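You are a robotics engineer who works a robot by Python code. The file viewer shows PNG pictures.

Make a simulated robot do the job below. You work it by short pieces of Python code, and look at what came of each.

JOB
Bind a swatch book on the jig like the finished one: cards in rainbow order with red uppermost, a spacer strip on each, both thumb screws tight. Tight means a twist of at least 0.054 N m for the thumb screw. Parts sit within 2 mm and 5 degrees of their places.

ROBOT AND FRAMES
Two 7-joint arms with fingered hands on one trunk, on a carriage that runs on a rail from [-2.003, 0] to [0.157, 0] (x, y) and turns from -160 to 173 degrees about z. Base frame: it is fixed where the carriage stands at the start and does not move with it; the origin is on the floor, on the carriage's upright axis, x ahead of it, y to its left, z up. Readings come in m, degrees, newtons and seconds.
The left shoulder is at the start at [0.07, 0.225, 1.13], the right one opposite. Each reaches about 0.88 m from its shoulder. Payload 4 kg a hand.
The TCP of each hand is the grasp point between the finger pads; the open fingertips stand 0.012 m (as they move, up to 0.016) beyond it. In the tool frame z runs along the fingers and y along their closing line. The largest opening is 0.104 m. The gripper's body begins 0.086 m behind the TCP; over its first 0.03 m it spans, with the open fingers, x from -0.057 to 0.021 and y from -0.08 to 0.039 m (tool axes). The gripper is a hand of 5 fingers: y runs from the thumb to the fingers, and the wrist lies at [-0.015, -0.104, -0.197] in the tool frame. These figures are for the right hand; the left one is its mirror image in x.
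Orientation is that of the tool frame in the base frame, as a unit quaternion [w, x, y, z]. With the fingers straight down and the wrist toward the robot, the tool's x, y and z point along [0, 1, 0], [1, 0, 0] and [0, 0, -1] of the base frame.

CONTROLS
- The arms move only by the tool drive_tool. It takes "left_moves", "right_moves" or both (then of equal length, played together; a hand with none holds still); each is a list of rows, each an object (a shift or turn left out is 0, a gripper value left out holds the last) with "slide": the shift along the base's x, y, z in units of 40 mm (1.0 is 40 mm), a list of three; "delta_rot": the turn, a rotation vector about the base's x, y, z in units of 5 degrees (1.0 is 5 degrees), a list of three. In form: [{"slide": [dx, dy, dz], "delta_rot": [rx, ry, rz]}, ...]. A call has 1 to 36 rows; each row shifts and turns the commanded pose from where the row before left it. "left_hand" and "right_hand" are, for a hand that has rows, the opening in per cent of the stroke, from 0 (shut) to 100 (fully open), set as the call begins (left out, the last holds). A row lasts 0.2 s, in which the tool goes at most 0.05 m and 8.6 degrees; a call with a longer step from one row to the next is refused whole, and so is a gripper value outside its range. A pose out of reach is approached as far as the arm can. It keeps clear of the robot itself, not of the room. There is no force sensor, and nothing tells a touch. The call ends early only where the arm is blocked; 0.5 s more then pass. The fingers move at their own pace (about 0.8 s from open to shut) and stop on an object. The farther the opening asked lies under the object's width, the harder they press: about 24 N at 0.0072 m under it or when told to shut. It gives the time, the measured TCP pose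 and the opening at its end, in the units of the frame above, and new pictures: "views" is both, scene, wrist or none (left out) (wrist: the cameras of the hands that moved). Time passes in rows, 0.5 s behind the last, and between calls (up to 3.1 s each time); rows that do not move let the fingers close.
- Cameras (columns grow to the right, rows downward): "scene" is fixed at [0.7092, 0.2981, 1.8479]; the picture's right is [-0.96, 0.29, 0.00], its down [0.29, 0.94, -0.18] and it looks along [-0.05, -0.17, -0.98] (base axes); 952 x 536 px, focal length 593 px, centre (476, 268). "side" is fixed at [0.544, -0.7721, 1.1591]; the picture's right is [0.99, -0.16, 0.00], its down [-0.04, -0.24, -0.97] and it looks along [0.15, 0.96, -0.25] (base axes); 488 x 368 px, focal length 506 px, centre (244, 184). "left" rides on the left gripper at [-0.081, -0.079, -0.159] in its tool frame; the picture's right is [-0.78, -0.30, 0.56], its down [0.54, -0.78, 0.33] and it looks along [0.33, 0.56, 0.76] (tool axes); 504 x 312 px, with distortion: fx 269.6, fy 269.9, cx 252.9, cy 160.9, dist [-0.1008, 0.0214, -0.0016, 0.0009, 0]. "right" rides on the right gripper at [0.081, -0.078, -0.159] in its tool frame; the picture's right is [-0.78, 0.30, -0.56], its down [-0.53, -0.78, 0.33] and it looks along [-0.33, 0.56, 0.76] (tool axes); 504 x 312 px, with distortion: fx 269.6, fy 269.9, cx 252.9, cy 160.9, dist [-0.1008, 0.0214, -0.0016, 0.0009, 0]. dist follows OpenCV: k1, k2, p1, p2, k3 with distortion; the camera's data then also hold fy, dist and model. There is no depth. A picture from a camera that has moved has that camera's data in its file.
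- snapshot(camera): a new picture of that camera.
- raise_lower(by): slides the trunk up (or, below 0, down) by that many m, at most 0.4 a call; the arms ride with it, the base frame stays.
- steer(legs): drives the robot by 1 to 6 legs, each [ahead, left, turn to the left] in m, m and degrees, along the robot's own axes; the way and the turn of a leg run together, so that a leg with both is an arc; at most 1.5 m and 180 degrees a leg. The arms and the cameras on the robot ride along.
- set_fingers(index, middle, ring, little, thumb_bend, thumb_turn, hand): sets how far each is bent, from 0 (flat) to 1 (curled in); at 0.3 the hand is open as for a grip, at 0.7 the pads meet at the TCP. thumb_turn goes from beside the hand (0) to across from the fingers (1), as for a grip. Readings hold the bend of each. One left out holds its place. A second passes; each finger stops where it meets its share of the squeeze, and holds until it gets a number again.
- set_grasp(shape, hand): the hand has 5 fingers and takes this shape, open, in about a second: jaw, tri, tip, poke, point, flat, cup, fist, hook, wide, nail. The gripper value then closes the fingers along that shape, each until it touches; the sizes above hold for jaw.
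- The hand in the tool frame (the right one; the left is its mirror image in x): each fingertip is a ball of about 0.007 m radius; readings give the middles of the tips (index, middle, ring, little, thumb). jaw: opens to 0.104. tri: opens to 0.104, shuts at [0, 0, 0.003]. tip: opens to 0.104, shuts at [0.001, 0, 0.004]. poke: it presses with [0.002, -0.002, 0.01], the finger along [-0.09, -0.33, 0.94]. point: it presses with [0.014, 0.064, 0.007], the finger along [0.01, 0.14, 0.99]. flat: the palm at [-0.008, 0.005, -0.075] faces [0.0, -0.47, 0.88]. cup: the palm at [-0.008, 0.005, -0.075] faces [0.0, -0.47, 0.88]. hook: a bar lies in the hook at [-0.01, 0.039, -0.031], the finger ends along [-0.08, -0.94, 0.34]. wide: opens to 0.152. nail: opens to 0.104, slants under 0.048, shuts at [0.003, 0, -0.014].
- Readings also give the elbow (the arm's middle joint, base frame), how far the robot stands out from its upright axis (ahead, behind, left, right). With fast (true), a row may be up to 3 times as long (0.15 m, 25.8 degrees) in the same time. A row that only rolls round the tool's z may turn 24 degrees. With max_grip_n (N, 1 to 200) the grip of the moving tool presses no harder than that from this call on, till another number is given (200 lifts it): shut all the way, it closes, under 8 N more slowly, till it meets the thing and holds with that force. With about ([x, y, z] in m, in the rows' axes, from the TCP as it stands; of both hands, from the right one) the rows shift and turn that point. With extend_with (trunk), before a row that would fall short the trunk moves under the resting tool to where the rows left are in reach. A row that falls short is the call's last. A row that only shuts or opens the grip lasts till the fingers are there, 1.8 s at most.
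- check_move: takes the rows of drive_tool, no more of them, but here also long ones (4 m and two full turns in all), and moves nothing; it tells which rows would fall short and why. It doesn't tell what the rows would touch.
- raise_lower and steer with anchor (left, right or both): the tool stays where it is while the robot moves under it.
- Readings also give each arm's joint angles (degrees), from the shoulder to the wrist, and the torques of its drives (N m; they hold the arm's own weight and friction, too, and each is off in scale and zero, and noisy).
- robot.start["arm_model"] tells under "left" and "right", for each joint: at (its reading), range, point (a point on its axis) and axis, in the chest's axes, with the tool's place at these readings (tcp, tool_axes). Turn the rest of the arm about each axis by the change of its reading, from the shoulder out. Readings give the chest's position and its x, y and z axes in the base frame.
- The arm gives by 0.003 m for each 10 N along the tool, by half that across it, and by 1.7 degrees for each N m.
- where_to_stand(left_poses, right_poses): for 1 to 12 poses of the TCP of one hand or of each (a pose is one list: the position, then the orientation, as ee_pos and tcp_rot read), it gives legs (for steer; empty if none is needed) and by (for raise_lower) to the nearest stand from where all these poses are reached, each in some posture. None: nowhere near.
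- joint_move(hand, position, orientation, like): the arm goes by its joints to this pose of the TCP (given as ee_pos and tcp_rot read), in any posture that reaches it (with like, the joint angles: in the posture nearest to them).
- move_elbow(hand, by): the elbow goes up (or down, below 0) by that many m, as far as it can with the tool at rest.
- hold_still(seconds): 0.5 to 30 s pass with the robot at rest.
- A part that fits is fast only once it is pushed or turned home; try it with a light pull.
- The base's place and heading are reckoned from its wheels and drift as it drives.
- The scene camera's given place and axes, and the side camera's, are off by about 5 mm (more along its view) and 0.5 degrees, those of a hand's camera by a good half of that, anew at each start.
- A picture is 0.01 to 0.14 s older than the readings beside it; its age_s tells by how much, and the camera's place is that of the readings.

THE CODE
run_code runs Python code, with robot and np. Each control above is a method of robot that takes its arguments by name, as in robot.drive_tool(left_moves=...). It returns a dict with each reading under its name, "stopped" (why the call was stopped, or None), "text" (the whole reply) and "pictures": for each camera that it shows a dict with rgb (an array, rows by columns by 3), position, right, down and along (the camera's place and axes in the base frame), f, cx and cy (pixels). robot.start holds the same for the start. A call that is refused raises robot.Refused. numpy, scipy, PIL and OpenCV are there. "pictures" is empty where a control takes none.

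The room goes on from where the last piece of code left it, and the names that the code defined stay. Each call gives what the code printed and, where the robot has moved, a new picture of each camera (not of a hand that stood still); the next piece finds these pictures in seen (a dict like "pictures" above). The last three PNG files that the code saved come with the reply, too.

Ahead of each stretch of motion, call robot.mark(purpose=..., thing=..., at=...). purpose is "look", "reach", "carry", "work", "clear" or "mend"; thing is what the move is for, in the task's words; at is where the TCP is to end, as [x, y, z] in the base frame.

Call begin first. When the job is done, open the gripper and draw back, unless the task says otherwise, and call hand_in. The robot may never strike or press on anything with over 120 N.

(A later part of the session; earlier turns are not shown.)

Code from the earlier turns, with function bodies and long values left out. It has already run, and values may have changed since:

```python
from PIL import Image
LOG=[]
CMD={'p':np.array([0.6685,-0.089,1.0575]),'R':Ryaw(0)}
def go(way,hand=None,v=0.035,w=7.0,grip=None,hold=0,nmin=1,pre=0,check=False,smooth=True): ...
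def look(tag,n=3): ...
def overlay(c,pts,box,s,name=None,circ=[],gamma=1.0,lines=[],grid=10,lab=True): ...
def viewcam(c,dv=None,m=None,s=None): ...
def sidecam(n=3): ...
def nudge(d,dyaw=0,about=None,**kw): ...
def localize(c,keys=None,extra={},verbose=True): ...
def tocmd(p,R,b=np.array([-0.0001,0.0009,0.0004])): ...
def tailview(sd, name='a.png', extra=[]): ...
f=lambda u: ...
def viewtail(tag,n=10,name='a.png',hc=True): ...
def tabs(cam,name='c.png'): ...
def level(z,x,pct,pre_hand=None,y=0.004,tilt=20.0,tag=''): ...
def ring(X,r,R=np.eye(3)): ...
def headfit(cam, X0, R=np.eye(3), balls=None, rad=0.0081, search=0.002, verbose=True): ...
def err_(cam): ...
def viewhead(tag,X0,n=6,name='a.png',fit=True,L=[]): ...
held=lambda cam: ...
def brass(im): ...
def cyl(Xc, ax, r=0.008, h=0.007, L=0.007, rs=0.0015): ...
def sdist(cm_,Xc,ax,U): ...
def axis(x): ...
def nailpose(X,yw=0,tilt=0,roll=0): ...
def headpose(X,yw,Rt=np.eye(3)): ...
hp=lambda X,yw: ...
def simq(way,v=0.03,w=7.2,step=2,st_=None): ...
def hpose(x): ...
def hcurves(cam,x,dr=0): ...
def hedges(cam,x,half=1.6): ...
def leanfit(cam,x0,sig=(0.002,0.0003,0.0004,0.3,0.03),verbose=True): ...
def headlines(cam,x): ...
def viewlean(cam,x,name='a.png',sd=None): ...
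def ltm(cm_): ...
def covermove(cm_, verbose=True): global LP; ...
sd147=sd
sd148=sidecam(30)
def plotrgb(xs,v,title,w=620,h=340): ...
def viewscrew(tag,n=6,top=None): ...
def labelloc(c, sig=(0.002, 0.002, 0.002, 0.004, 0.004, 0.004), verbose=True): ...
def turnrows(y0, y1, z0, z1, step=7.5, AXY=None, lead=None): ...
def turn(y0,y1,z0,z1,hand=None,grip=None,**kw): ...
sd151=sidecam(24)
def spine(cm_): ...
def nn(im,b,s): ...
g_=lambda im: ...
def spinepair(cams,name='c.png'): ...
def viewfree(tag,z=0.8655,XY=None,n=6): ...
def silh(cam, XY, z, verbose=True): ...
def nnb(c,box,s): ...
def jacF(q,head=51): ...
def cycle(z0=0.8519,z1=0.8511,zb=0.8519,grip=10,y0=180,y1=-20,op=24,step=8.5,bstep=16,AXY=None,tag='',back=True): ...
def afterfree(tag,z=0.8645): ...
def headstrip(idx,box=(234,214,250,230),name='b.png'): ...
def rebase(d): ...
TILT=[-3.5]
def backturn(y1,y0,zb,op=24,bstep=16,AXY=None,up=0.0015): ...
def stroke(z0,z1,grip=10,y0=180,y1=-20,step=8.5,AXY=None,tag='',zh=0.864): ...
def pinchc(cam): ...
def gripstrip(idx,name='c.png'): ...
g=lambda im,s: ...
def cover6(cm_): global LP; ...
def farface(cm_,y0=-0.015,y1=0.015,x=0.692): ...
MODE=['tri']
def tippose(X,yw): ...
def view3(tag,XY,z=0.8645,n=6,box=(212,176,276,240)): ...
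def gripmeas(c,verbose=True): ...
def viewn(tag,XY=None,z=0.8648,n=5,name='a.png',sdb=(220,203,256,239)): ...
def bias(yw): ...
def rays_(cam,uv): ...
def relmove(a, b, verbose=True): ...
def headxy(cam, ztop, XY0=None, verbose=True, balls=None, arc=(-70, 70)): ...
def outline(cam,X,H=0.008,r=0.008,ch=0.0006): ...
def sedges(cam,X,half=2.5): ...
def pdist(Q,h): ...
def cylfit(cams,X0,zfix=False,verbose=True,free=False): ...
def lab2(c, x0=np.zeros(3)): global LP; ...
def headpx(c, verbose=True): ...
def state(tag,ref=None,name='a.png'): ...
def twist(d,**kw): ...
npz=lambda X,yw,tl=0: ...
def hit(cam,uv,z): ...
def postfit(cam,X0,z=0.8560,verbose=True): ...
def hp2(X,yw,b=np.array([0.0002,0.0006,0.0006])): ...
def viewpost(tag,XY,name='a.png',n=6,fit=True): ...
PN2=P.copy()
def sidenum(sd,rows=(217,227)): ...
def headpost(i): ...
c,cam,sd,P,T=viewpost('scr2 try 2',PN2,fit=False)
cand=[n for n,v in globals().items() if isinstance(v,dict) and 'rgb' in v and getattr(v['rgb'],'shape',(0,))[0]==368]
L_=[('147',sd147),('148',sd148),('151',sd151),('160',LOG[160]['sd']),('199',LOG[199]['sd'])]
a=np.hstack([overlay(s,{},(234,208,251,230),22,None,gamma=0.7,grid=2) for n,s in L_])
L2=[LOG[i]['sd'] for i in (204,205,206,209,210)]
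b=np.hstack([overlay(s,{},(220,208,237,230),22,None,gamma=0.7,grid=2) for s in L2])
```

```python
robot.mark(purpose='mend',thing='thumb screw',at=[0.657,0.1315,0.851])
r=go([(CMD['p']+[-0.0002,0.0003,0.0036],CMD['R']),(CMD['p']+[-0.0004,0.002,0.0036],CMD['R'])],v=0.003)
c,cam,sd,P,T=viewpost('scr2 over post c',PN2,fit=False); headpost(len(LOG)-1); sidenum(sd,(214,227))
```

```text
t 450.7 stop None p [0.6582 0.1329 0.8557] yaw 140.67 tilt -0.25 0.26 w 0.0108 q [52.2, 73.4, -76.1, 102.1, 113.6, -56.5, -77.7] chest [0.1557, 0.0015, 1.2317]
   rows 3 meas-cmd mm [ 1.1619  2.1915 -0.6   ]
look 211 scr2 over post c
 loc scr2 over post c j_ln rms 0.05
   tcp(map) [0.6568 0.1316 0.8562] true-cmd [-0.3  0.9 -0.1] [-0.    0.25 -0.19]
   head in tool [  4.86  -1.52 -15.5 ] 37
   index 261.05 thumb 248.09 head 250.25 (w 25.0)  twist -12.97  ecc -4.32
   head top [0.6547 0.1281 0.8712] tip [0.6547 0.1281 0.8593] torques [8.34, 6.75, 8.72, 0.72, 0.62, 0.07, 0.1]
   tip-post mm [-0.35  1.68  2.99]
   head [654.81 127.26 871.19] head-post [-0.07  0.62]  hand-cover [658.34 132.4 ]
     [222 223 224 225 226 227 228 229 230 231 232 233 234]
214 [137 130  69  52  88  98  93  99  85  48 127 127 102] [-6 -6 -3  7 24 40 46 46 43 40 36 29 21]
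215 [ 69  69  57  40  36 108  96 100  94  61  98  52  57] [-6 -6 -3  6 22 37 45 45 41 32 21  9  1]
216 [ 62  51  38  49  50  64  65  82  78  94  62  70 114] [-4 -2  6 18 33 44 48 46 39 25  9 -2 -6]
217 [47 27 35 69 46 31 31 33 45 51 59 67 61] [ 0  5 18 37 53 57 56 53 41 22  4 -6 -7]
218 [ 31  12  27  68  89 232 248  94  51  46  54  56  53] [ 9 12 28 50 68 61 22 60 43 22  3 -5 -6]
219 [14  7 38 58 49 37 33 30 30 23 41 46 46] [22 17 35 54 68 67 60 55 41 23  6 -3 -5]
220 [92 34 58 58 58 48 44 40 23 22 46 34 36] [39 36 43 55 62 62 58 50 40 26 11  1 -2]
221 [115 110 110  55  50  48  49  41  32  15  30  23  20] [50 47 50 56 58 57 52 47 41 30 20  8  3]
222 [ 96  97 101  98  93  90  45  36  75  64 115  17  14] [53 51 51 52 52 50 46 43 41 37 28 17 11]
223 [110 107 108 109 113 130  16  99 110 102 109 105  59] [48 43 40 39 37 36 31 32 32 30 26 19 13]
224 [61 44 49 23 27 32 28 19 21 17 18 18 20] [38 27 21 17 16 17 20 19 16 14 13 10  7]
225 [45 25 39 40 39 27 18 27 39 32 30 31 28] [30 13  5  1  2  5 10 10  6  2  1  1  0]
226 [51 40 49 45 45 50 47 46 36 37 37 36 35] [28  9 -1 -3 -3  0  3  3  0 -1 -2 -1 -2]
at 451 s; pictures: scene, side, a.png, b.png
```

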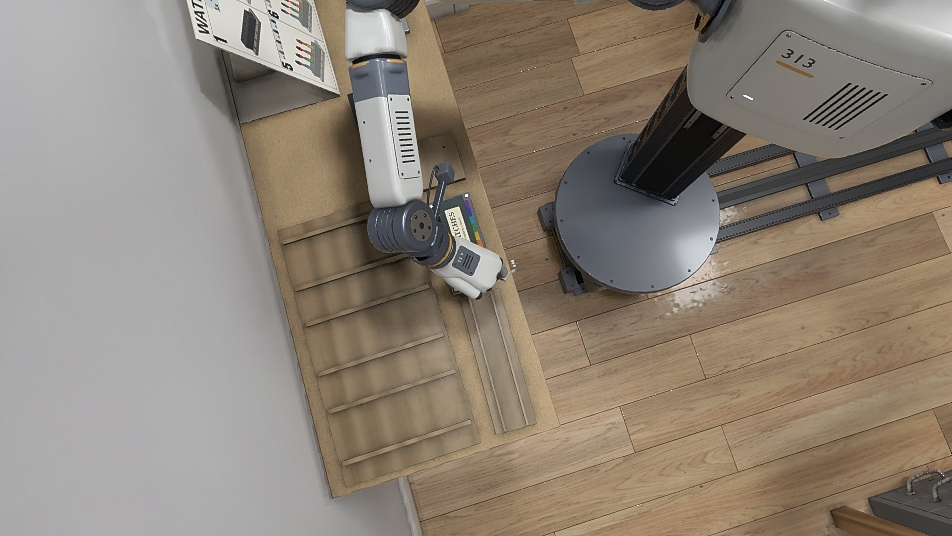

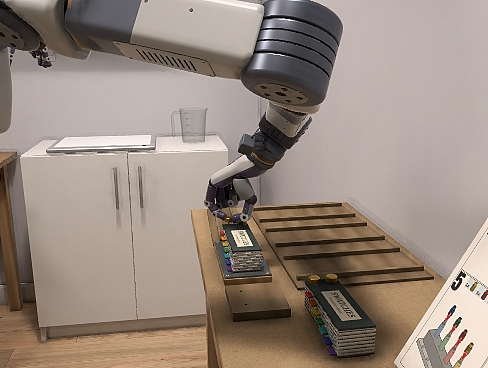

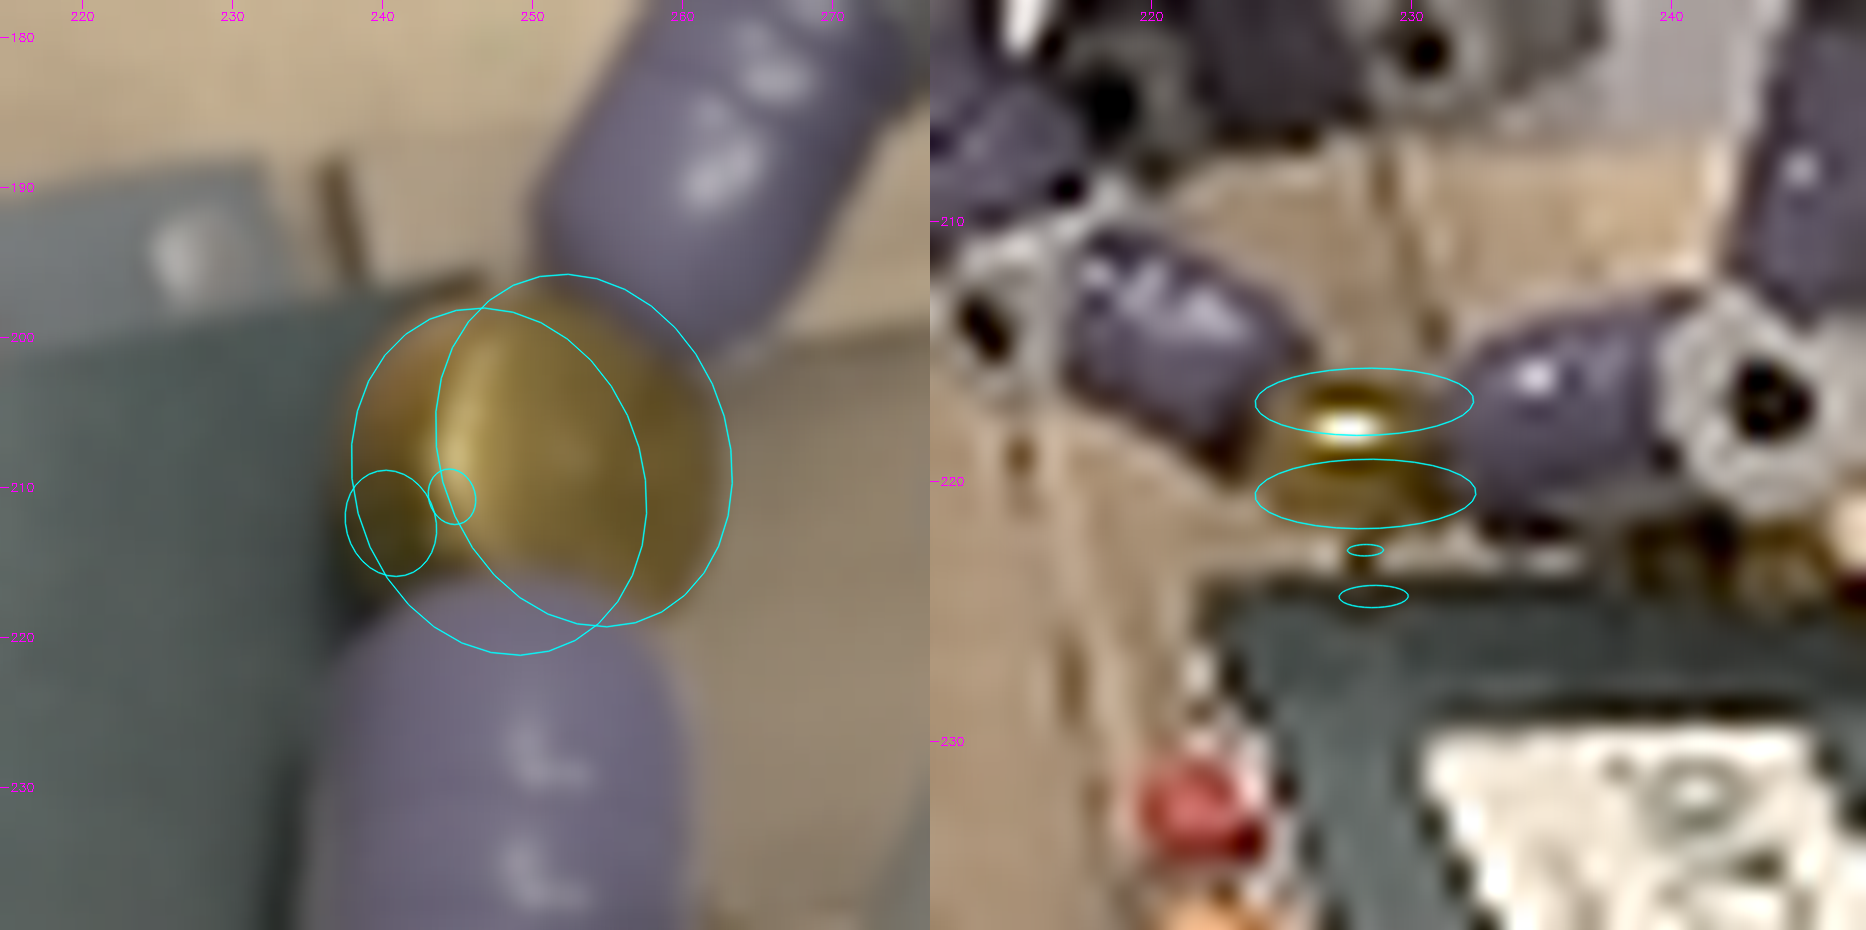

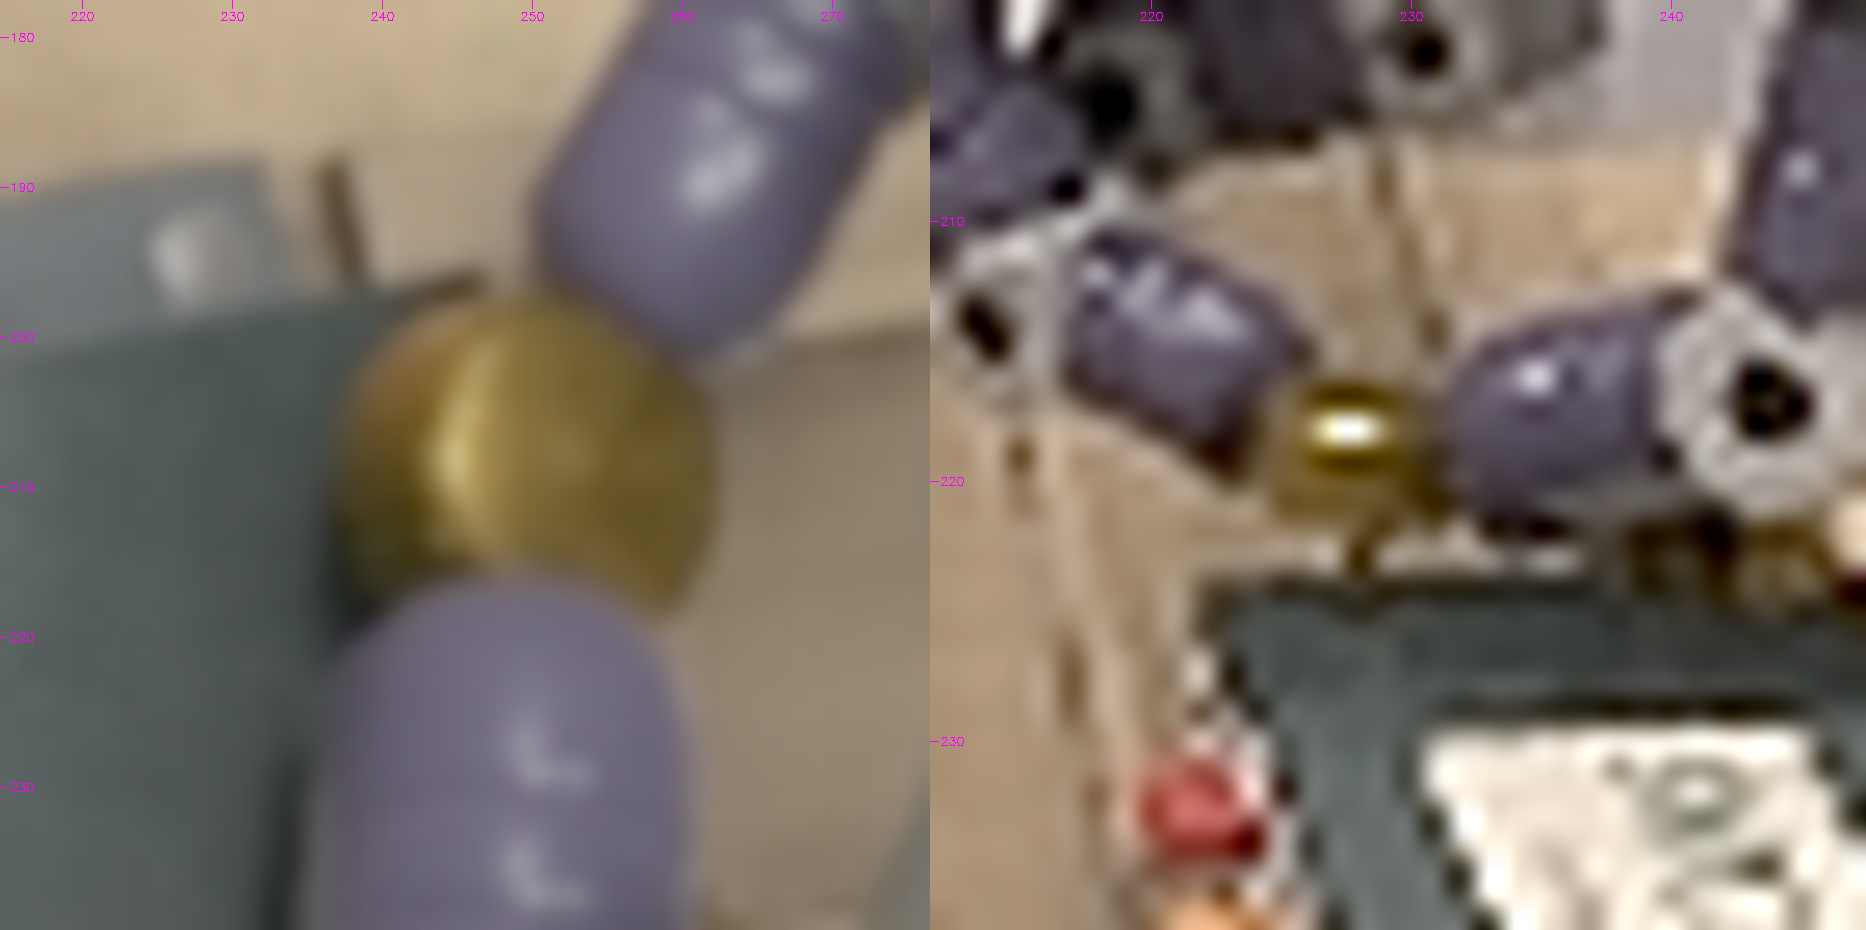

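```python
robot.mark(purpose='carry',thing='thumb screw',at=[0.6575,0.132,0.851])
r=go([(CMD['p']+[0.0008,-0.0001,-0.001],CMD['R']),(CMD['p']+[0.0009,-0.0001,-0.0042],CMD['R'])],v=0.0015)
c,cam,sd,P,T=viewpost('scr2 try 3',PN2,fit=False); headpost(len(LOG)-1); sidenum(sd,(215,227))
```

```text
t 451.7 stop None p [0.6577 0.1317 0.8536] yaw 140.67 tilt -0.25 0.26 w 0.0107 q [55.2, 73.5, -79.8, 101.9, 114.7, -55.7, -78.4] chest [0.156, -0.0009, 1.2303]
   rows 4 meas-cmd mm [-0.2381  1.0915  1.5   ]
look 212 scr2 try 3
 loc scr2 try 3 j_ln rms 0.01
   tcp(map) [0.6575 0.1313 0.8534] true-cmd [-0.4  0.7  1.3] [-0.    0.31 -0.18]
   head in tool [  2.92   2.88 -15.49] 28
   index 260.35 thumb 247.59 head 248.50 (w 24.1)  twist -12.76  ecc -5.47
   head top [0.6555 0.1278 0.8684] tip [0.6555 0.1278 0.8565] torques [7.57, 6.97, 7.99, 0.99, 0.42, 0.16, 0.02]
   tip-post mm [0.43 1.4  0.16]
   head [652.98 130.97 868.36] head-post [-2.79  4.79]  hand-cover [658.22 132.57]
     [222 223 224 225 226 227 228 229 230 231 232 233 234]
215 [119 191  58  45  87 107  96  97 100  49 127 123 113] [-5 -2  2 10 24 37 45 46 44 41 38 33 24]
216 [ 81 116  77  62  44  92  91  86  88  73  83  56  60] [-5 -5 -4  0 12 29 41 44 41 34 23 12  3]
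217 [60 60 56 50 31 84 94 91 96 92 59 73 93] [-4 -4 -3  0 11 27 39 43 39 27 10 -2 -7]
218 [53 53 34 23 34 76 65 77 77 95 57 75 71] [ 0  0  2 10 21 35 44 46 38 22  4 -6 -9]
219 [45 33 16 39 45 29 30 32 36 48 51 57 55] [ 7  7 14 27 42 54 57 57 42 21  2 -6 -8]
220 [ 17   8  41  57  89 151 237 112  62  43  44  44  43] [19 18 27 44 61 75 54 68 46 22  4 -4 -6]
221 [ 76  17  27  63  35  23 187  49  24   7  34  33  32] [34 30 38 54 66 49 77 63 41 16  6 -2 -3]
222 [117  92  85  56  45  35  24  21  11  13  30  22  18] [45 41 46 56 62 62 47 40 23 20  8  1 -1]
223 [116 106 106  57  52  49  37  35  17  14  38  37  22] [47 40 40 46 48 47 44 36 27 18  8  2  0]
224 [99 30 41 48 21 40 36 37 26 24 23 25 24] [42 29 22 23 26 28 29 27 21 13  6  1  0]
225 [111  29  32  29  36  32   0  16  34  30  25  24  23] [37 19  7  5  6 10  0 15 12  6  1  0 -1]
226 [110  21  34  36  40  39  53  49  31  28  26  30  32] [36 15  2 -2 -2  0  2  4  3  1 -1 -1 -2]
at 452 s; pictures: scene, side, a.png, b.png
```

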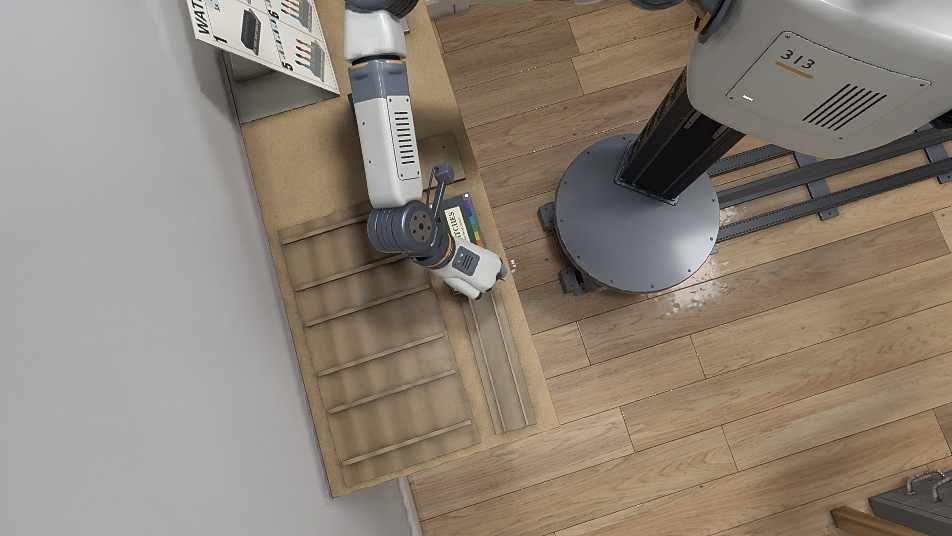

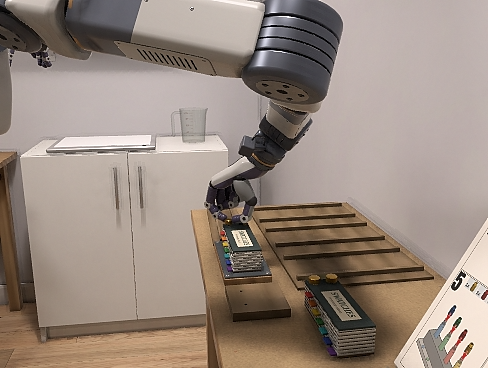

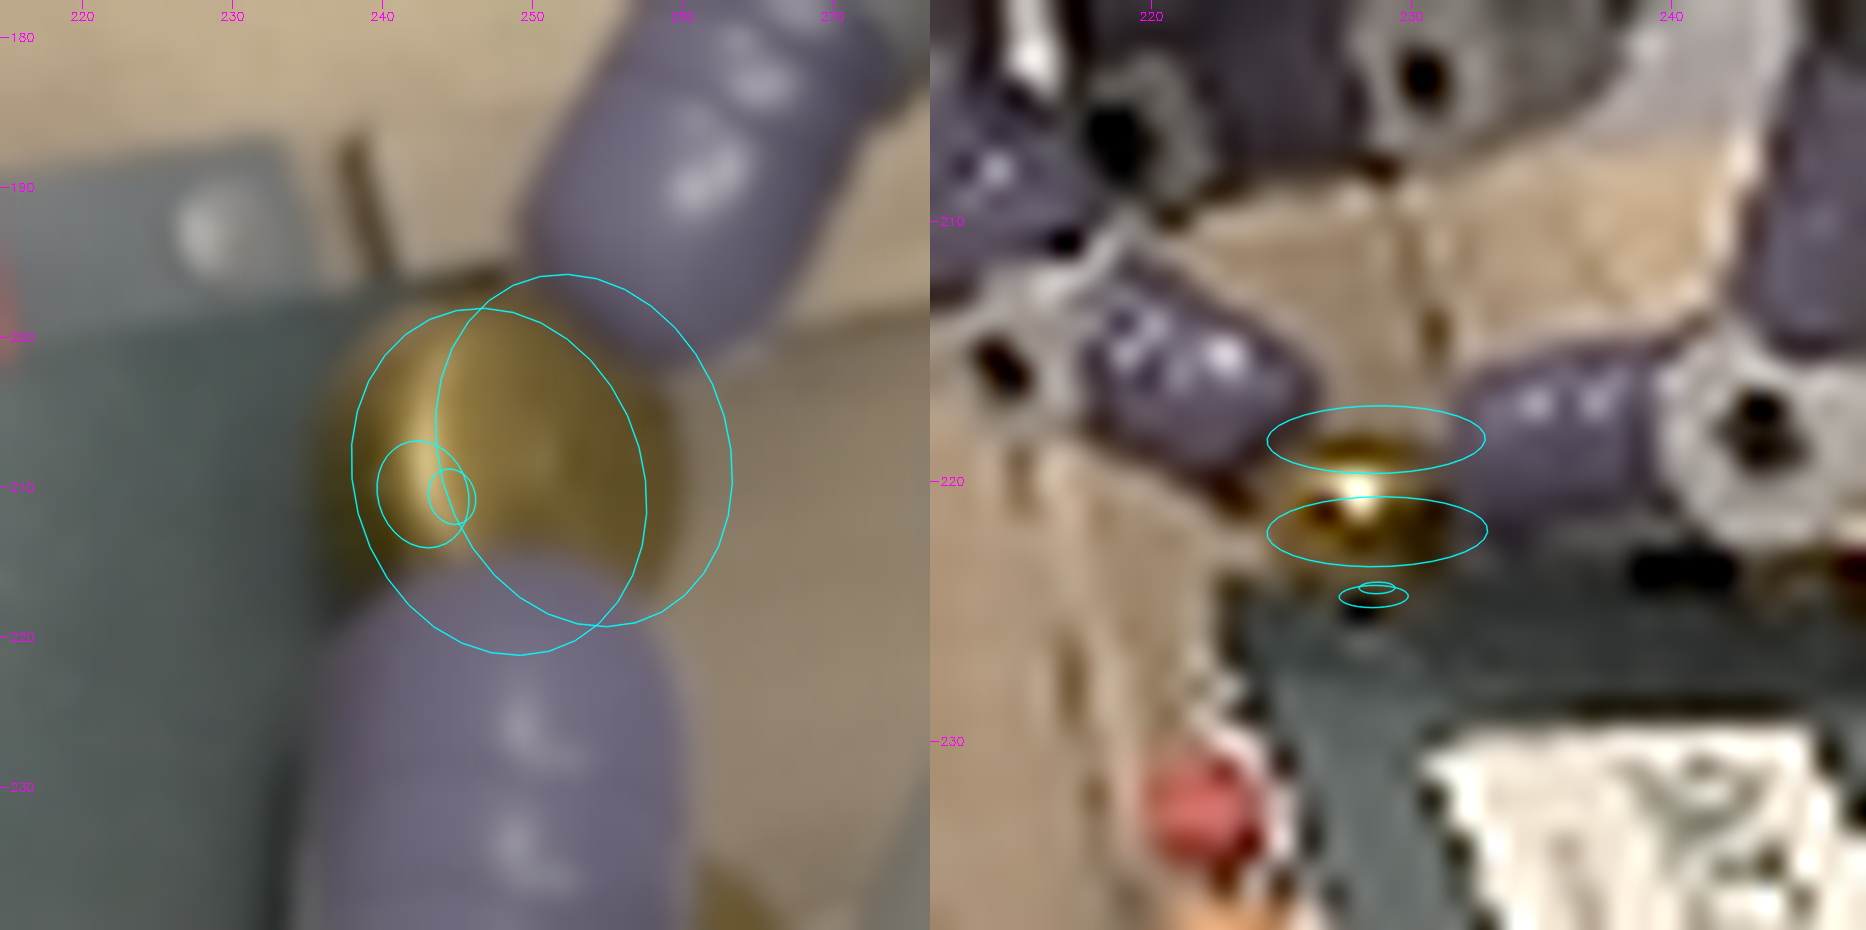

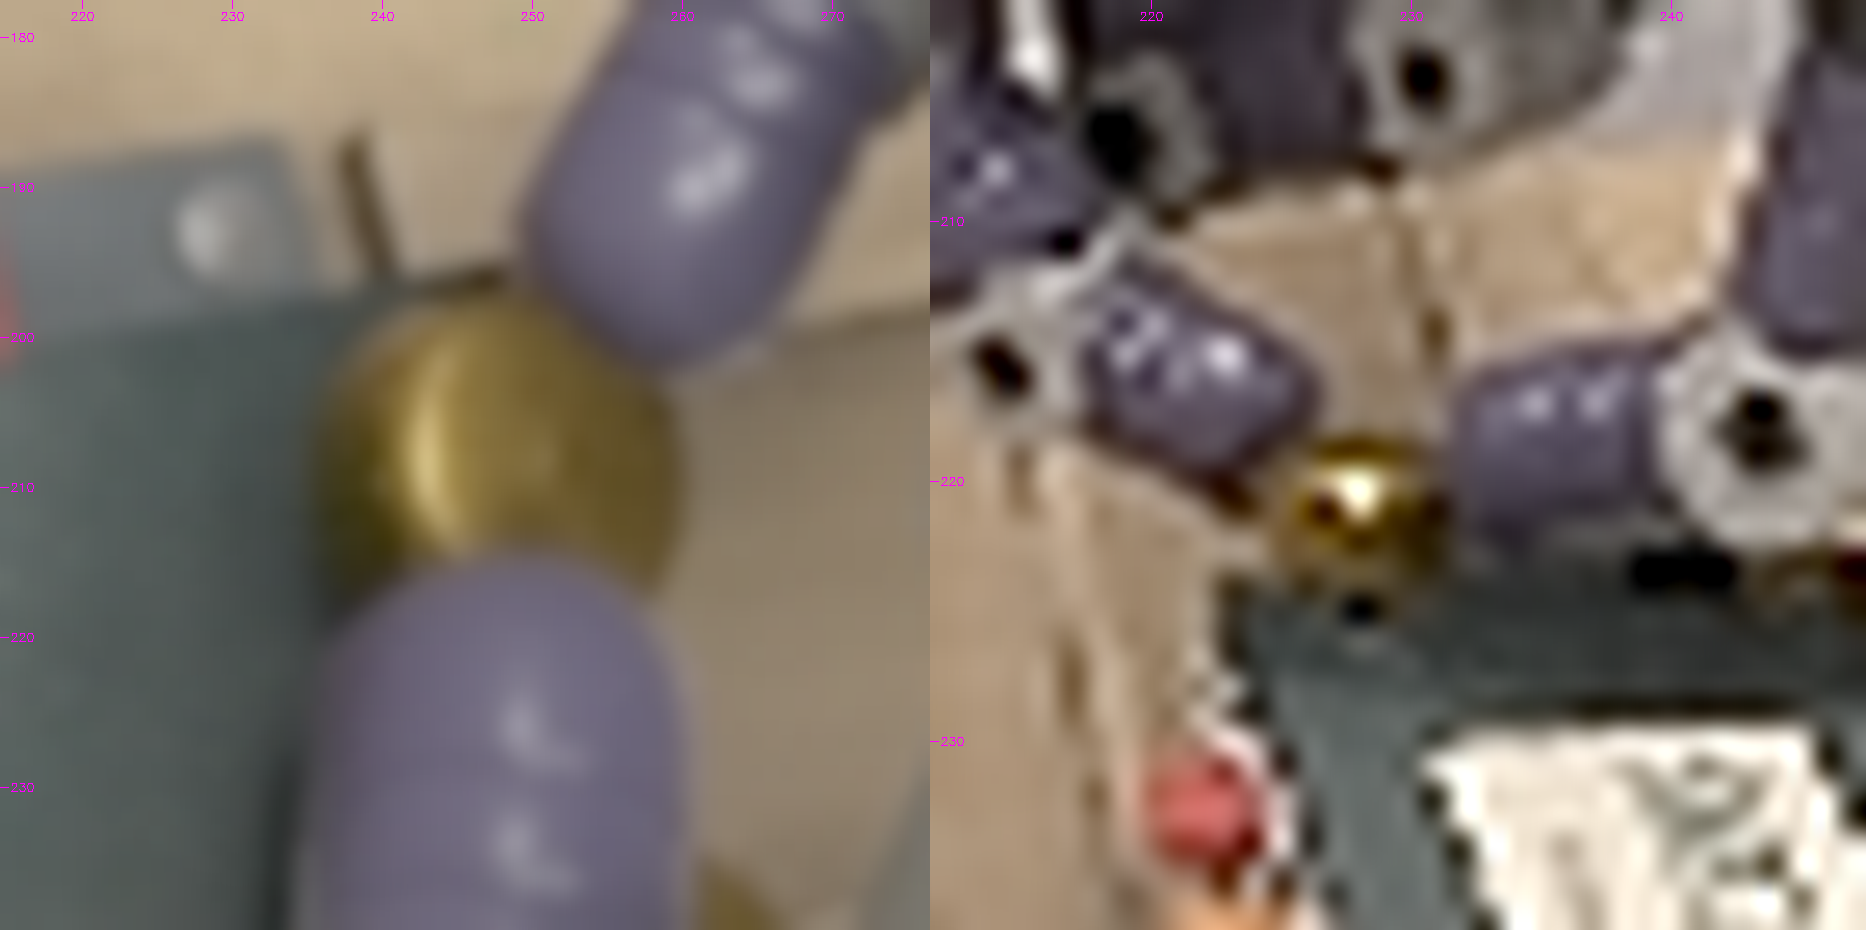

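```python
k=viewcam(LOG[212]); cm=covermove(k)
for z in (0.8655,0.8665,0.8675):
    X_,E_=cylfit([k],[0.655,0.127,z],zfix=True,verbose=False); print(z,'head',np.round(1000*X_,2),'head-post',np.round(1000*(X_[:2]-cm[:2])-[656.45,127.45],2),'in tool',np.round(1000*k['tR'].T@(X_-k['tp']),2))
X_,E_=cylfit([k,LOG[212]['sd']],[0.655,0.127,0.866],verbose=True)
X=np.array([0.6557,0.1262,0.866]); LL=[ring(X-[0,0,0.0006],0.0079),ring(X-[0,0,0.0076],0.008),ring(np.array([0.6817,0.1275,0.8641-0.0006]),0.0079),ring(np.array([0.6817,0.1275,0.8641-0.0076]),0.0079)]
a=overlay(k,{},(215,178,277,240),15,None,gamma=0.65,lines=LL); b=overlay(LOG[212]['sd'],{},(214,203,250,239),26,None,gamma=0.7,lines=LL,lab=False); Image.fromarray(np.hstack([a[:930],b[:930]])).save('a.png')
tailview(LOG[212]['sd'],'b.png')
```

```text
cover moved [-0.68 -1.26] yaw -0.01 n 7641 cost/n 0.19
0.8655 head [655.12 127.23 865.5 ] head-post [-0.65  1.04] in tool [  4.73  -0.65 -12.14]
0.8665 head [655.25 126.51 866.5 ] head-post [-0.52  0.33] in tool [  5.21  -1.19 -13.14]
0.8675 head [655.37 125.79 867.5 ] head-post [-0.4 -0.4] in tool [  5.7   -1.74 -14.14]
   head top [0.6548 0.1283 0.8641] H,r [8. 8.] rms px 1.07 [36, 47]
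at 452 s; pictures: a.png, b.png
```

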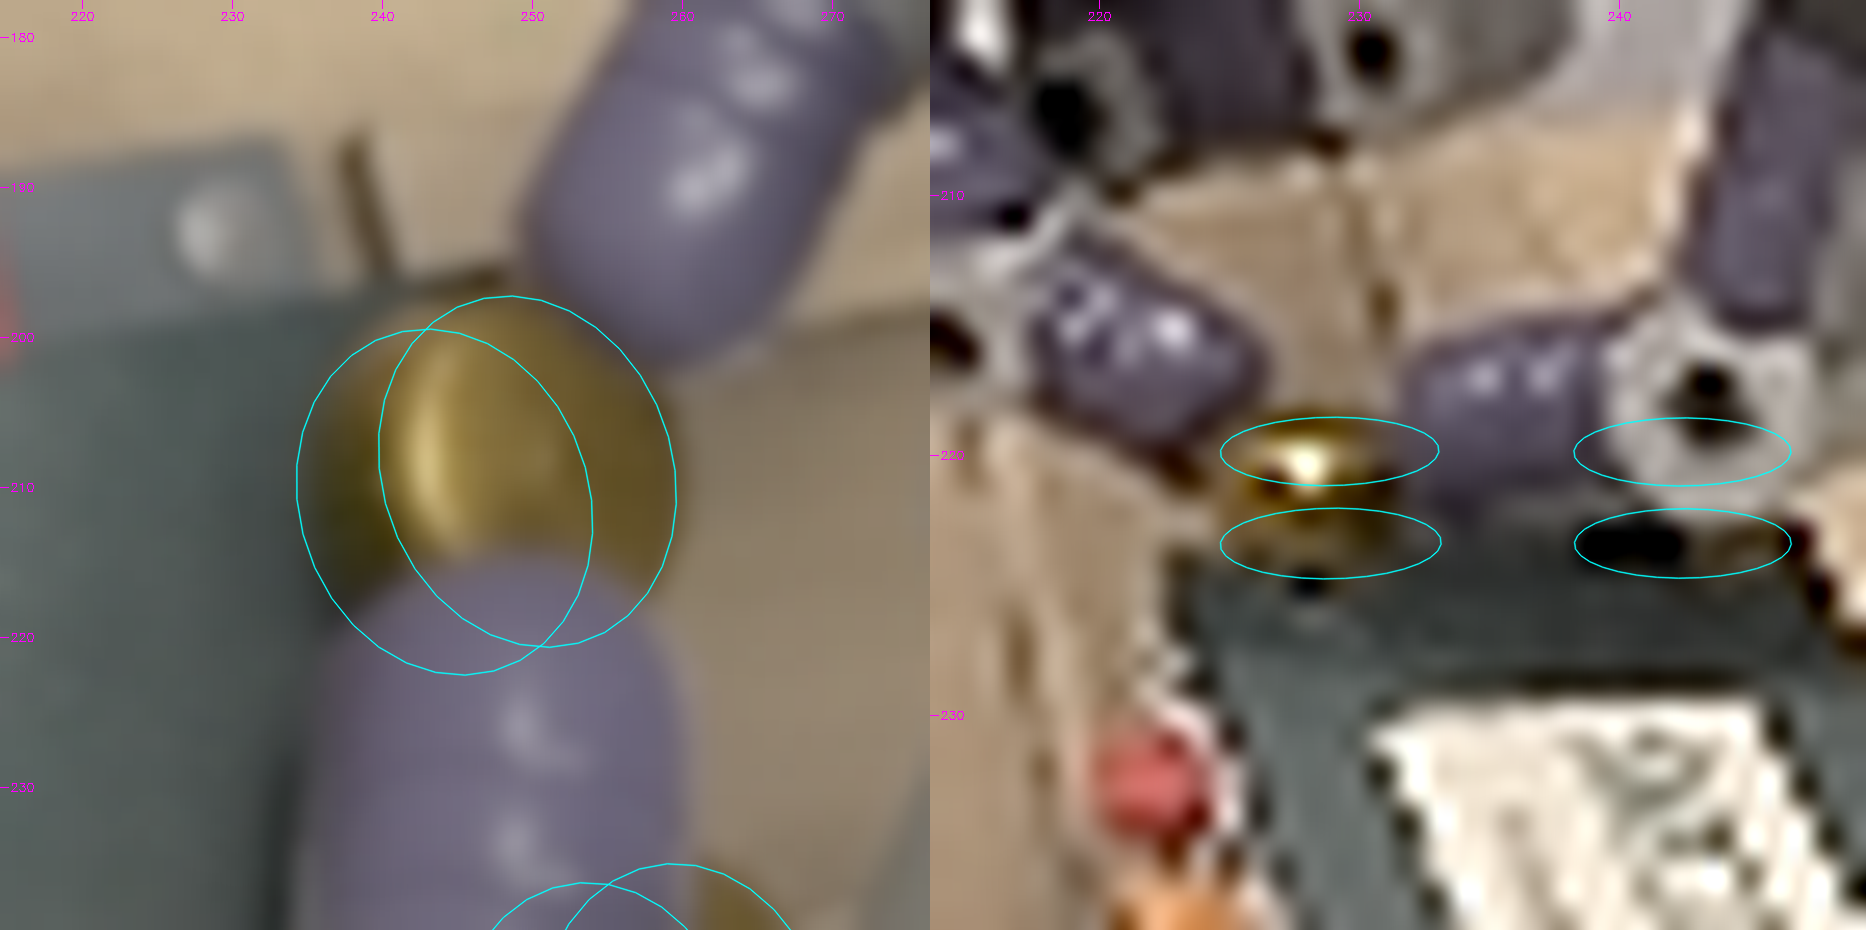

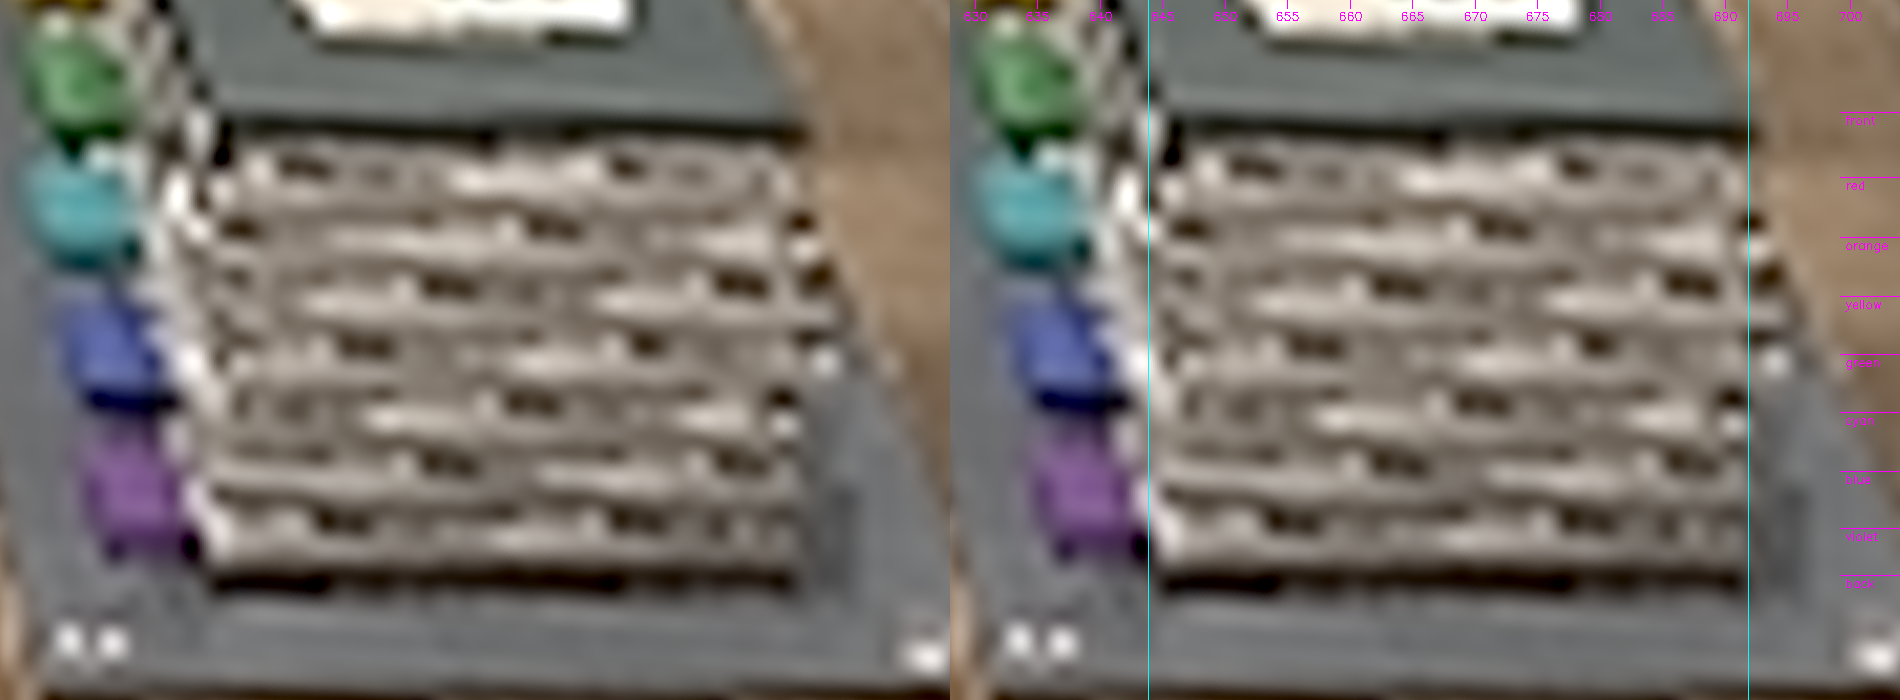

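```python
TILT[0]=-2.0; MODE[0]='nail'
AX2=np.array([0.6552,0.1264])
BT={'yw':[40,90,140],'b':np.array([[-0.0003,0.0009,0.0007]]*3)}
def bias(yw): return np.array([np.interp(yw,BT['yw'],BT['b'][:,j]) for j in range(3)])
def pose2(zp,yw,XY=None):
    XY=AX2 if XY is None else XY; return tocmd(*tippose([XY[0],XY[1],zp-0.0112],yw),bias(yw))
def view2(tag,zt,name='a.png',n=5,save=True):
    c=look(tag,n=n); cam=localize(c); sd=sidecam(8); c['sd']=sd; pc=pinchc(cam)
    X_,E_=cylfit([cam],[AX2[0],AX2[1],zt],zfix=True,verbose=False); t=cam['tR'].T@(X_-cam['tp']); gripmeas(c)
    print('   pinch',np.round(pc,4),'head',np.round(X_,4),'in tool',np.round(1000*t,2),'n',len(E_[0]),'torques',c['r']['right_joint torques'])
    if save:
        LL=[ring(X_-[0,0,0.0006],0.0079),ring(X_-[0,0,0.0076],0.008)]
        a=overlay(cam,{},(222,178,284,240),15,None,gamma=0.65,lines=LL); b=overlay(sd,{},(214,203,250,239),26,None,gamma=0.7,lines=LL,lab=False); Image.fromarray(np.hstack([a[:930],b[:930]])).save(name)
    return c,cam,sd,X_,t
robot.mark(purpose='reach',thing='thumb screw',at=[0.657,0.129,0.850])
r=go([pose2(0.8643,140)],hand=21,v=0.002,pre=1)
c,cam,sd,X_,t=view2('scr2 free 140',0.8665); covermove(cam); sidenum(sd,(216,227))
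```

```text
t 454.2 stop None p [0.6565 0.1297 0.8494] yaw 139.95 tilt -2.15 0.26 w 0.0216 q [53.7, 74.0, -79.4, 101.2, 117.3, -54.7, -80.9] chest [0.1562, -0.0011, 1.2304]
   rows 4 meas-cmd mm [0.0787 0.9263 0.0599]
look 213 scr2 free 140
 loc scr2 free 140 j_ln rms 0.04
   tcp(map) [0.6572 0.1288 0.8497] true-cmd [0.8 0.  0.4] [-0.06  0.2   0.01]
   index 262.69 thumb 248.04 head 254.55 (w 24.7)  twist -14.64  ecc -0.81
   pinch [0.6563 0.1255 0.864 ] head [0.6548 0.1268 0.8665] in tool [  3.08   1.18 -16.74] n 49 torques [8.52, 6.37, 8.94, 0.79, 0.59, -0.03, 0.21]
   cover moved [-0.66 -1.25] yaw -0.04 n 7575 cost/n 0.21
     [222 223 224 225 226 227 228 229 230 231 232 233 234]
216 [ 49  90 125 104  99  91  92  87  90  82  95 124 109] [14 28 43 50 50 48 46 45 44 44 48 52 56]
217 [ 62  38 107 112 104 101  96  96  96  89  62 130 115] [ 0 12 31 45 49 47 46 45 44 43 45 51 55]
218 [ 58  36  61 130  91  75  71  74  76  95  74 108 127] [-5  5 24 42 51 52 50 48 46 43 44 47 47]
219 [ 40  27  32  62  46  35  32  38  50  65  59 109 138] [-3  5 24 47 62 66 60 60 52 46 42 40 32]
220 [ 24  10  56  60 121 209 238 108  79  29  18  55  92] [ 0 10 31 55 73 84 52 72 58 47 36 30 16]
221 [ 23  16  79  48  36  25 183  22  29  26  21  68  64] [ 6 18 39 58 68 52 81 45 53 45 36 22  5]
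222 [  7   5 111  54  50  35  32  31  38  30  23  77  56] [15 14 43 57 63 64 60 57 48 41 32 17  2]
223 [ 56 128  98  57  58  49  45  41  42  33  29  57  50] [28 32 39 46 49 50 50 46 40 32 24 12  1]
224 [89 31 45 32 21 46 46 30 30 33 22 19 58] [36 27 22 24 27 31 34 32 25 18 11  5  0]
225 [118  29  34  32  36  27   0   5  17  28  25  28  30] [38 19  7  5  7 11  0 10 10  5  1  0  0]
226 [115  22  30  36  39  41  49  47  38  27  28  32  48] [37 16  2 -2 -2  0  2  2  1 -1 -1 -1 -1]
at 454 s; pictures: scene, right, side, a.png
```

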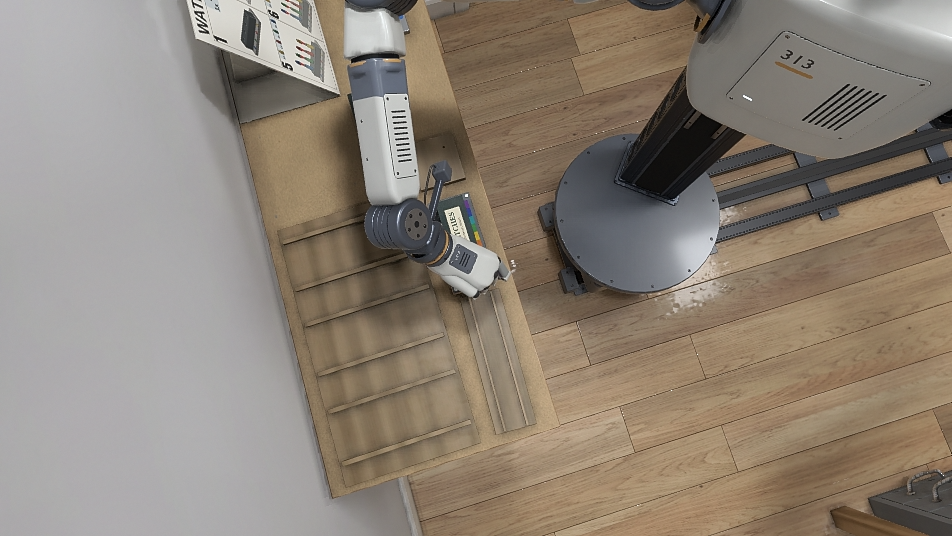

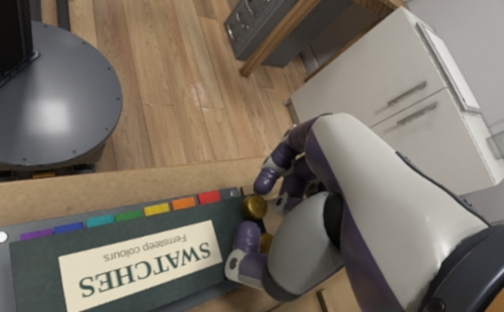

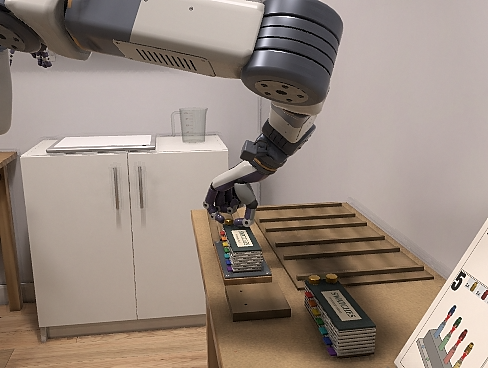

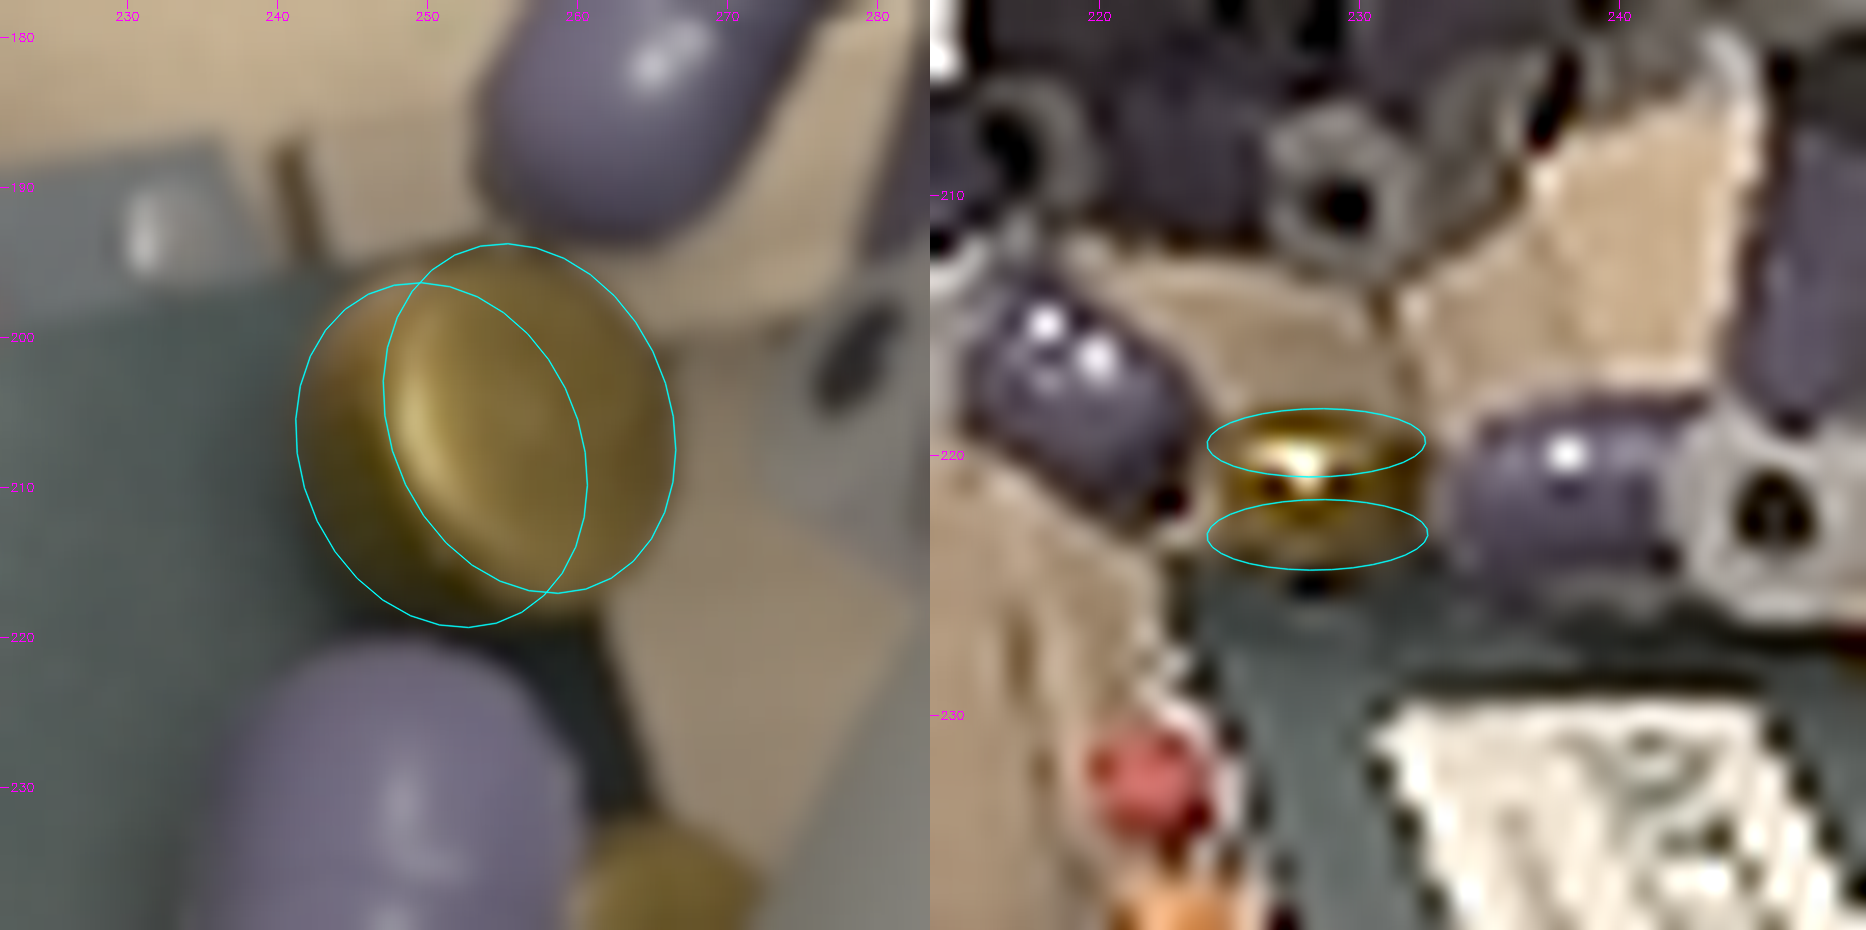

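```python
AX2=np.array([0.6552,0.1266]); BT['b']=np.array([[0.0006,0.0003,0.0005],[0.0010,0.0003,0.0005],[0.0006,0.0002,0.0005]])
robot.mark(purpose='work',thing='thumb screw',at=[0.657,0.124,0.849])
r=go([pose2(0.8641,140)],hand=0,grip=6,hold=4)
c,cam,sd,X_,t=view2('scr2 grip 1',0.8665,'b.png')
r=turn(140,90,0.8525,0.8520,step=8.5,AXY=AX2)
c,cam,sd,X_,t=view2('scr2 s1 90',0.8665)
```

```text
t 455.7 stop None p [0.6546 0.13   0.8495] yaw 139.95 tilt -2.15 0.26 w 0.0112 q [53.7, 74.0, -79.4, 101.5, 117.1, -54.5, -80.5] chest [0.1563, -0.0011, 1.2304]
   rows 5 meas-cmd mm [-0.9213  0.3263  0.1599]
look 214 scr2 grip 1
 loc scr2 grip 1 j_ln rms 0.01
   tcp(map) [0.6555 0.1299 0.8498] true-cmd [-0.   0.2  0.4] [-0.07  0.16 -0.01]
   index 261.01 thumb 249.69 head 253.72 (w 25.2)  twist -11.32  ecc -1.63
   pinch [0.6546 0.1266 0.8641] head [0.6539 0.1271 0.8665] in tool [  3.18   0.02 -16.72] n 36 torques [8.37, 7.54, 8.1, 1.25, 0.59, 0.02, 0.11]
t 457.5 stop None p [0.6597 0.1293 0.8496] yaw 90.11 tilt -2.18 0.34 w 0.0112 q [48.4, 83.9, -82.8, 119.3, 66.3, -23.8, 2.7] chest [0.156, -0.0012, 1.2304]
   rows 7 meas-cmd mm [2.4    1.6015 1.1599] [6.48, 8.0, 7.48, 1.0, -0.12, 0.52, 0.07]
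look 215 scr2 s1 90
 loc scr2 s1 90  rms 0.00
   tcp(map) [0.6585 0.1289 0.8495] true-cmd [1.2 1.2 1. ] [0.14 0.24 0.07]
   index 260.64 thumb 251.59 head 254.12 (w 26.9)  twist -9.04  ecc -1.99
   pinch [0.6555 0.1275 0.8637] head [0.6556 0.128  0.8665] in tool [  2.94  -0.32 -17.06] n 36 torques [6.48, 8.0, 7.48, 1.0, -0.12, 0.52, 0.07]
at 458 s; pictures: scene, right, side, b.png, a.png
```

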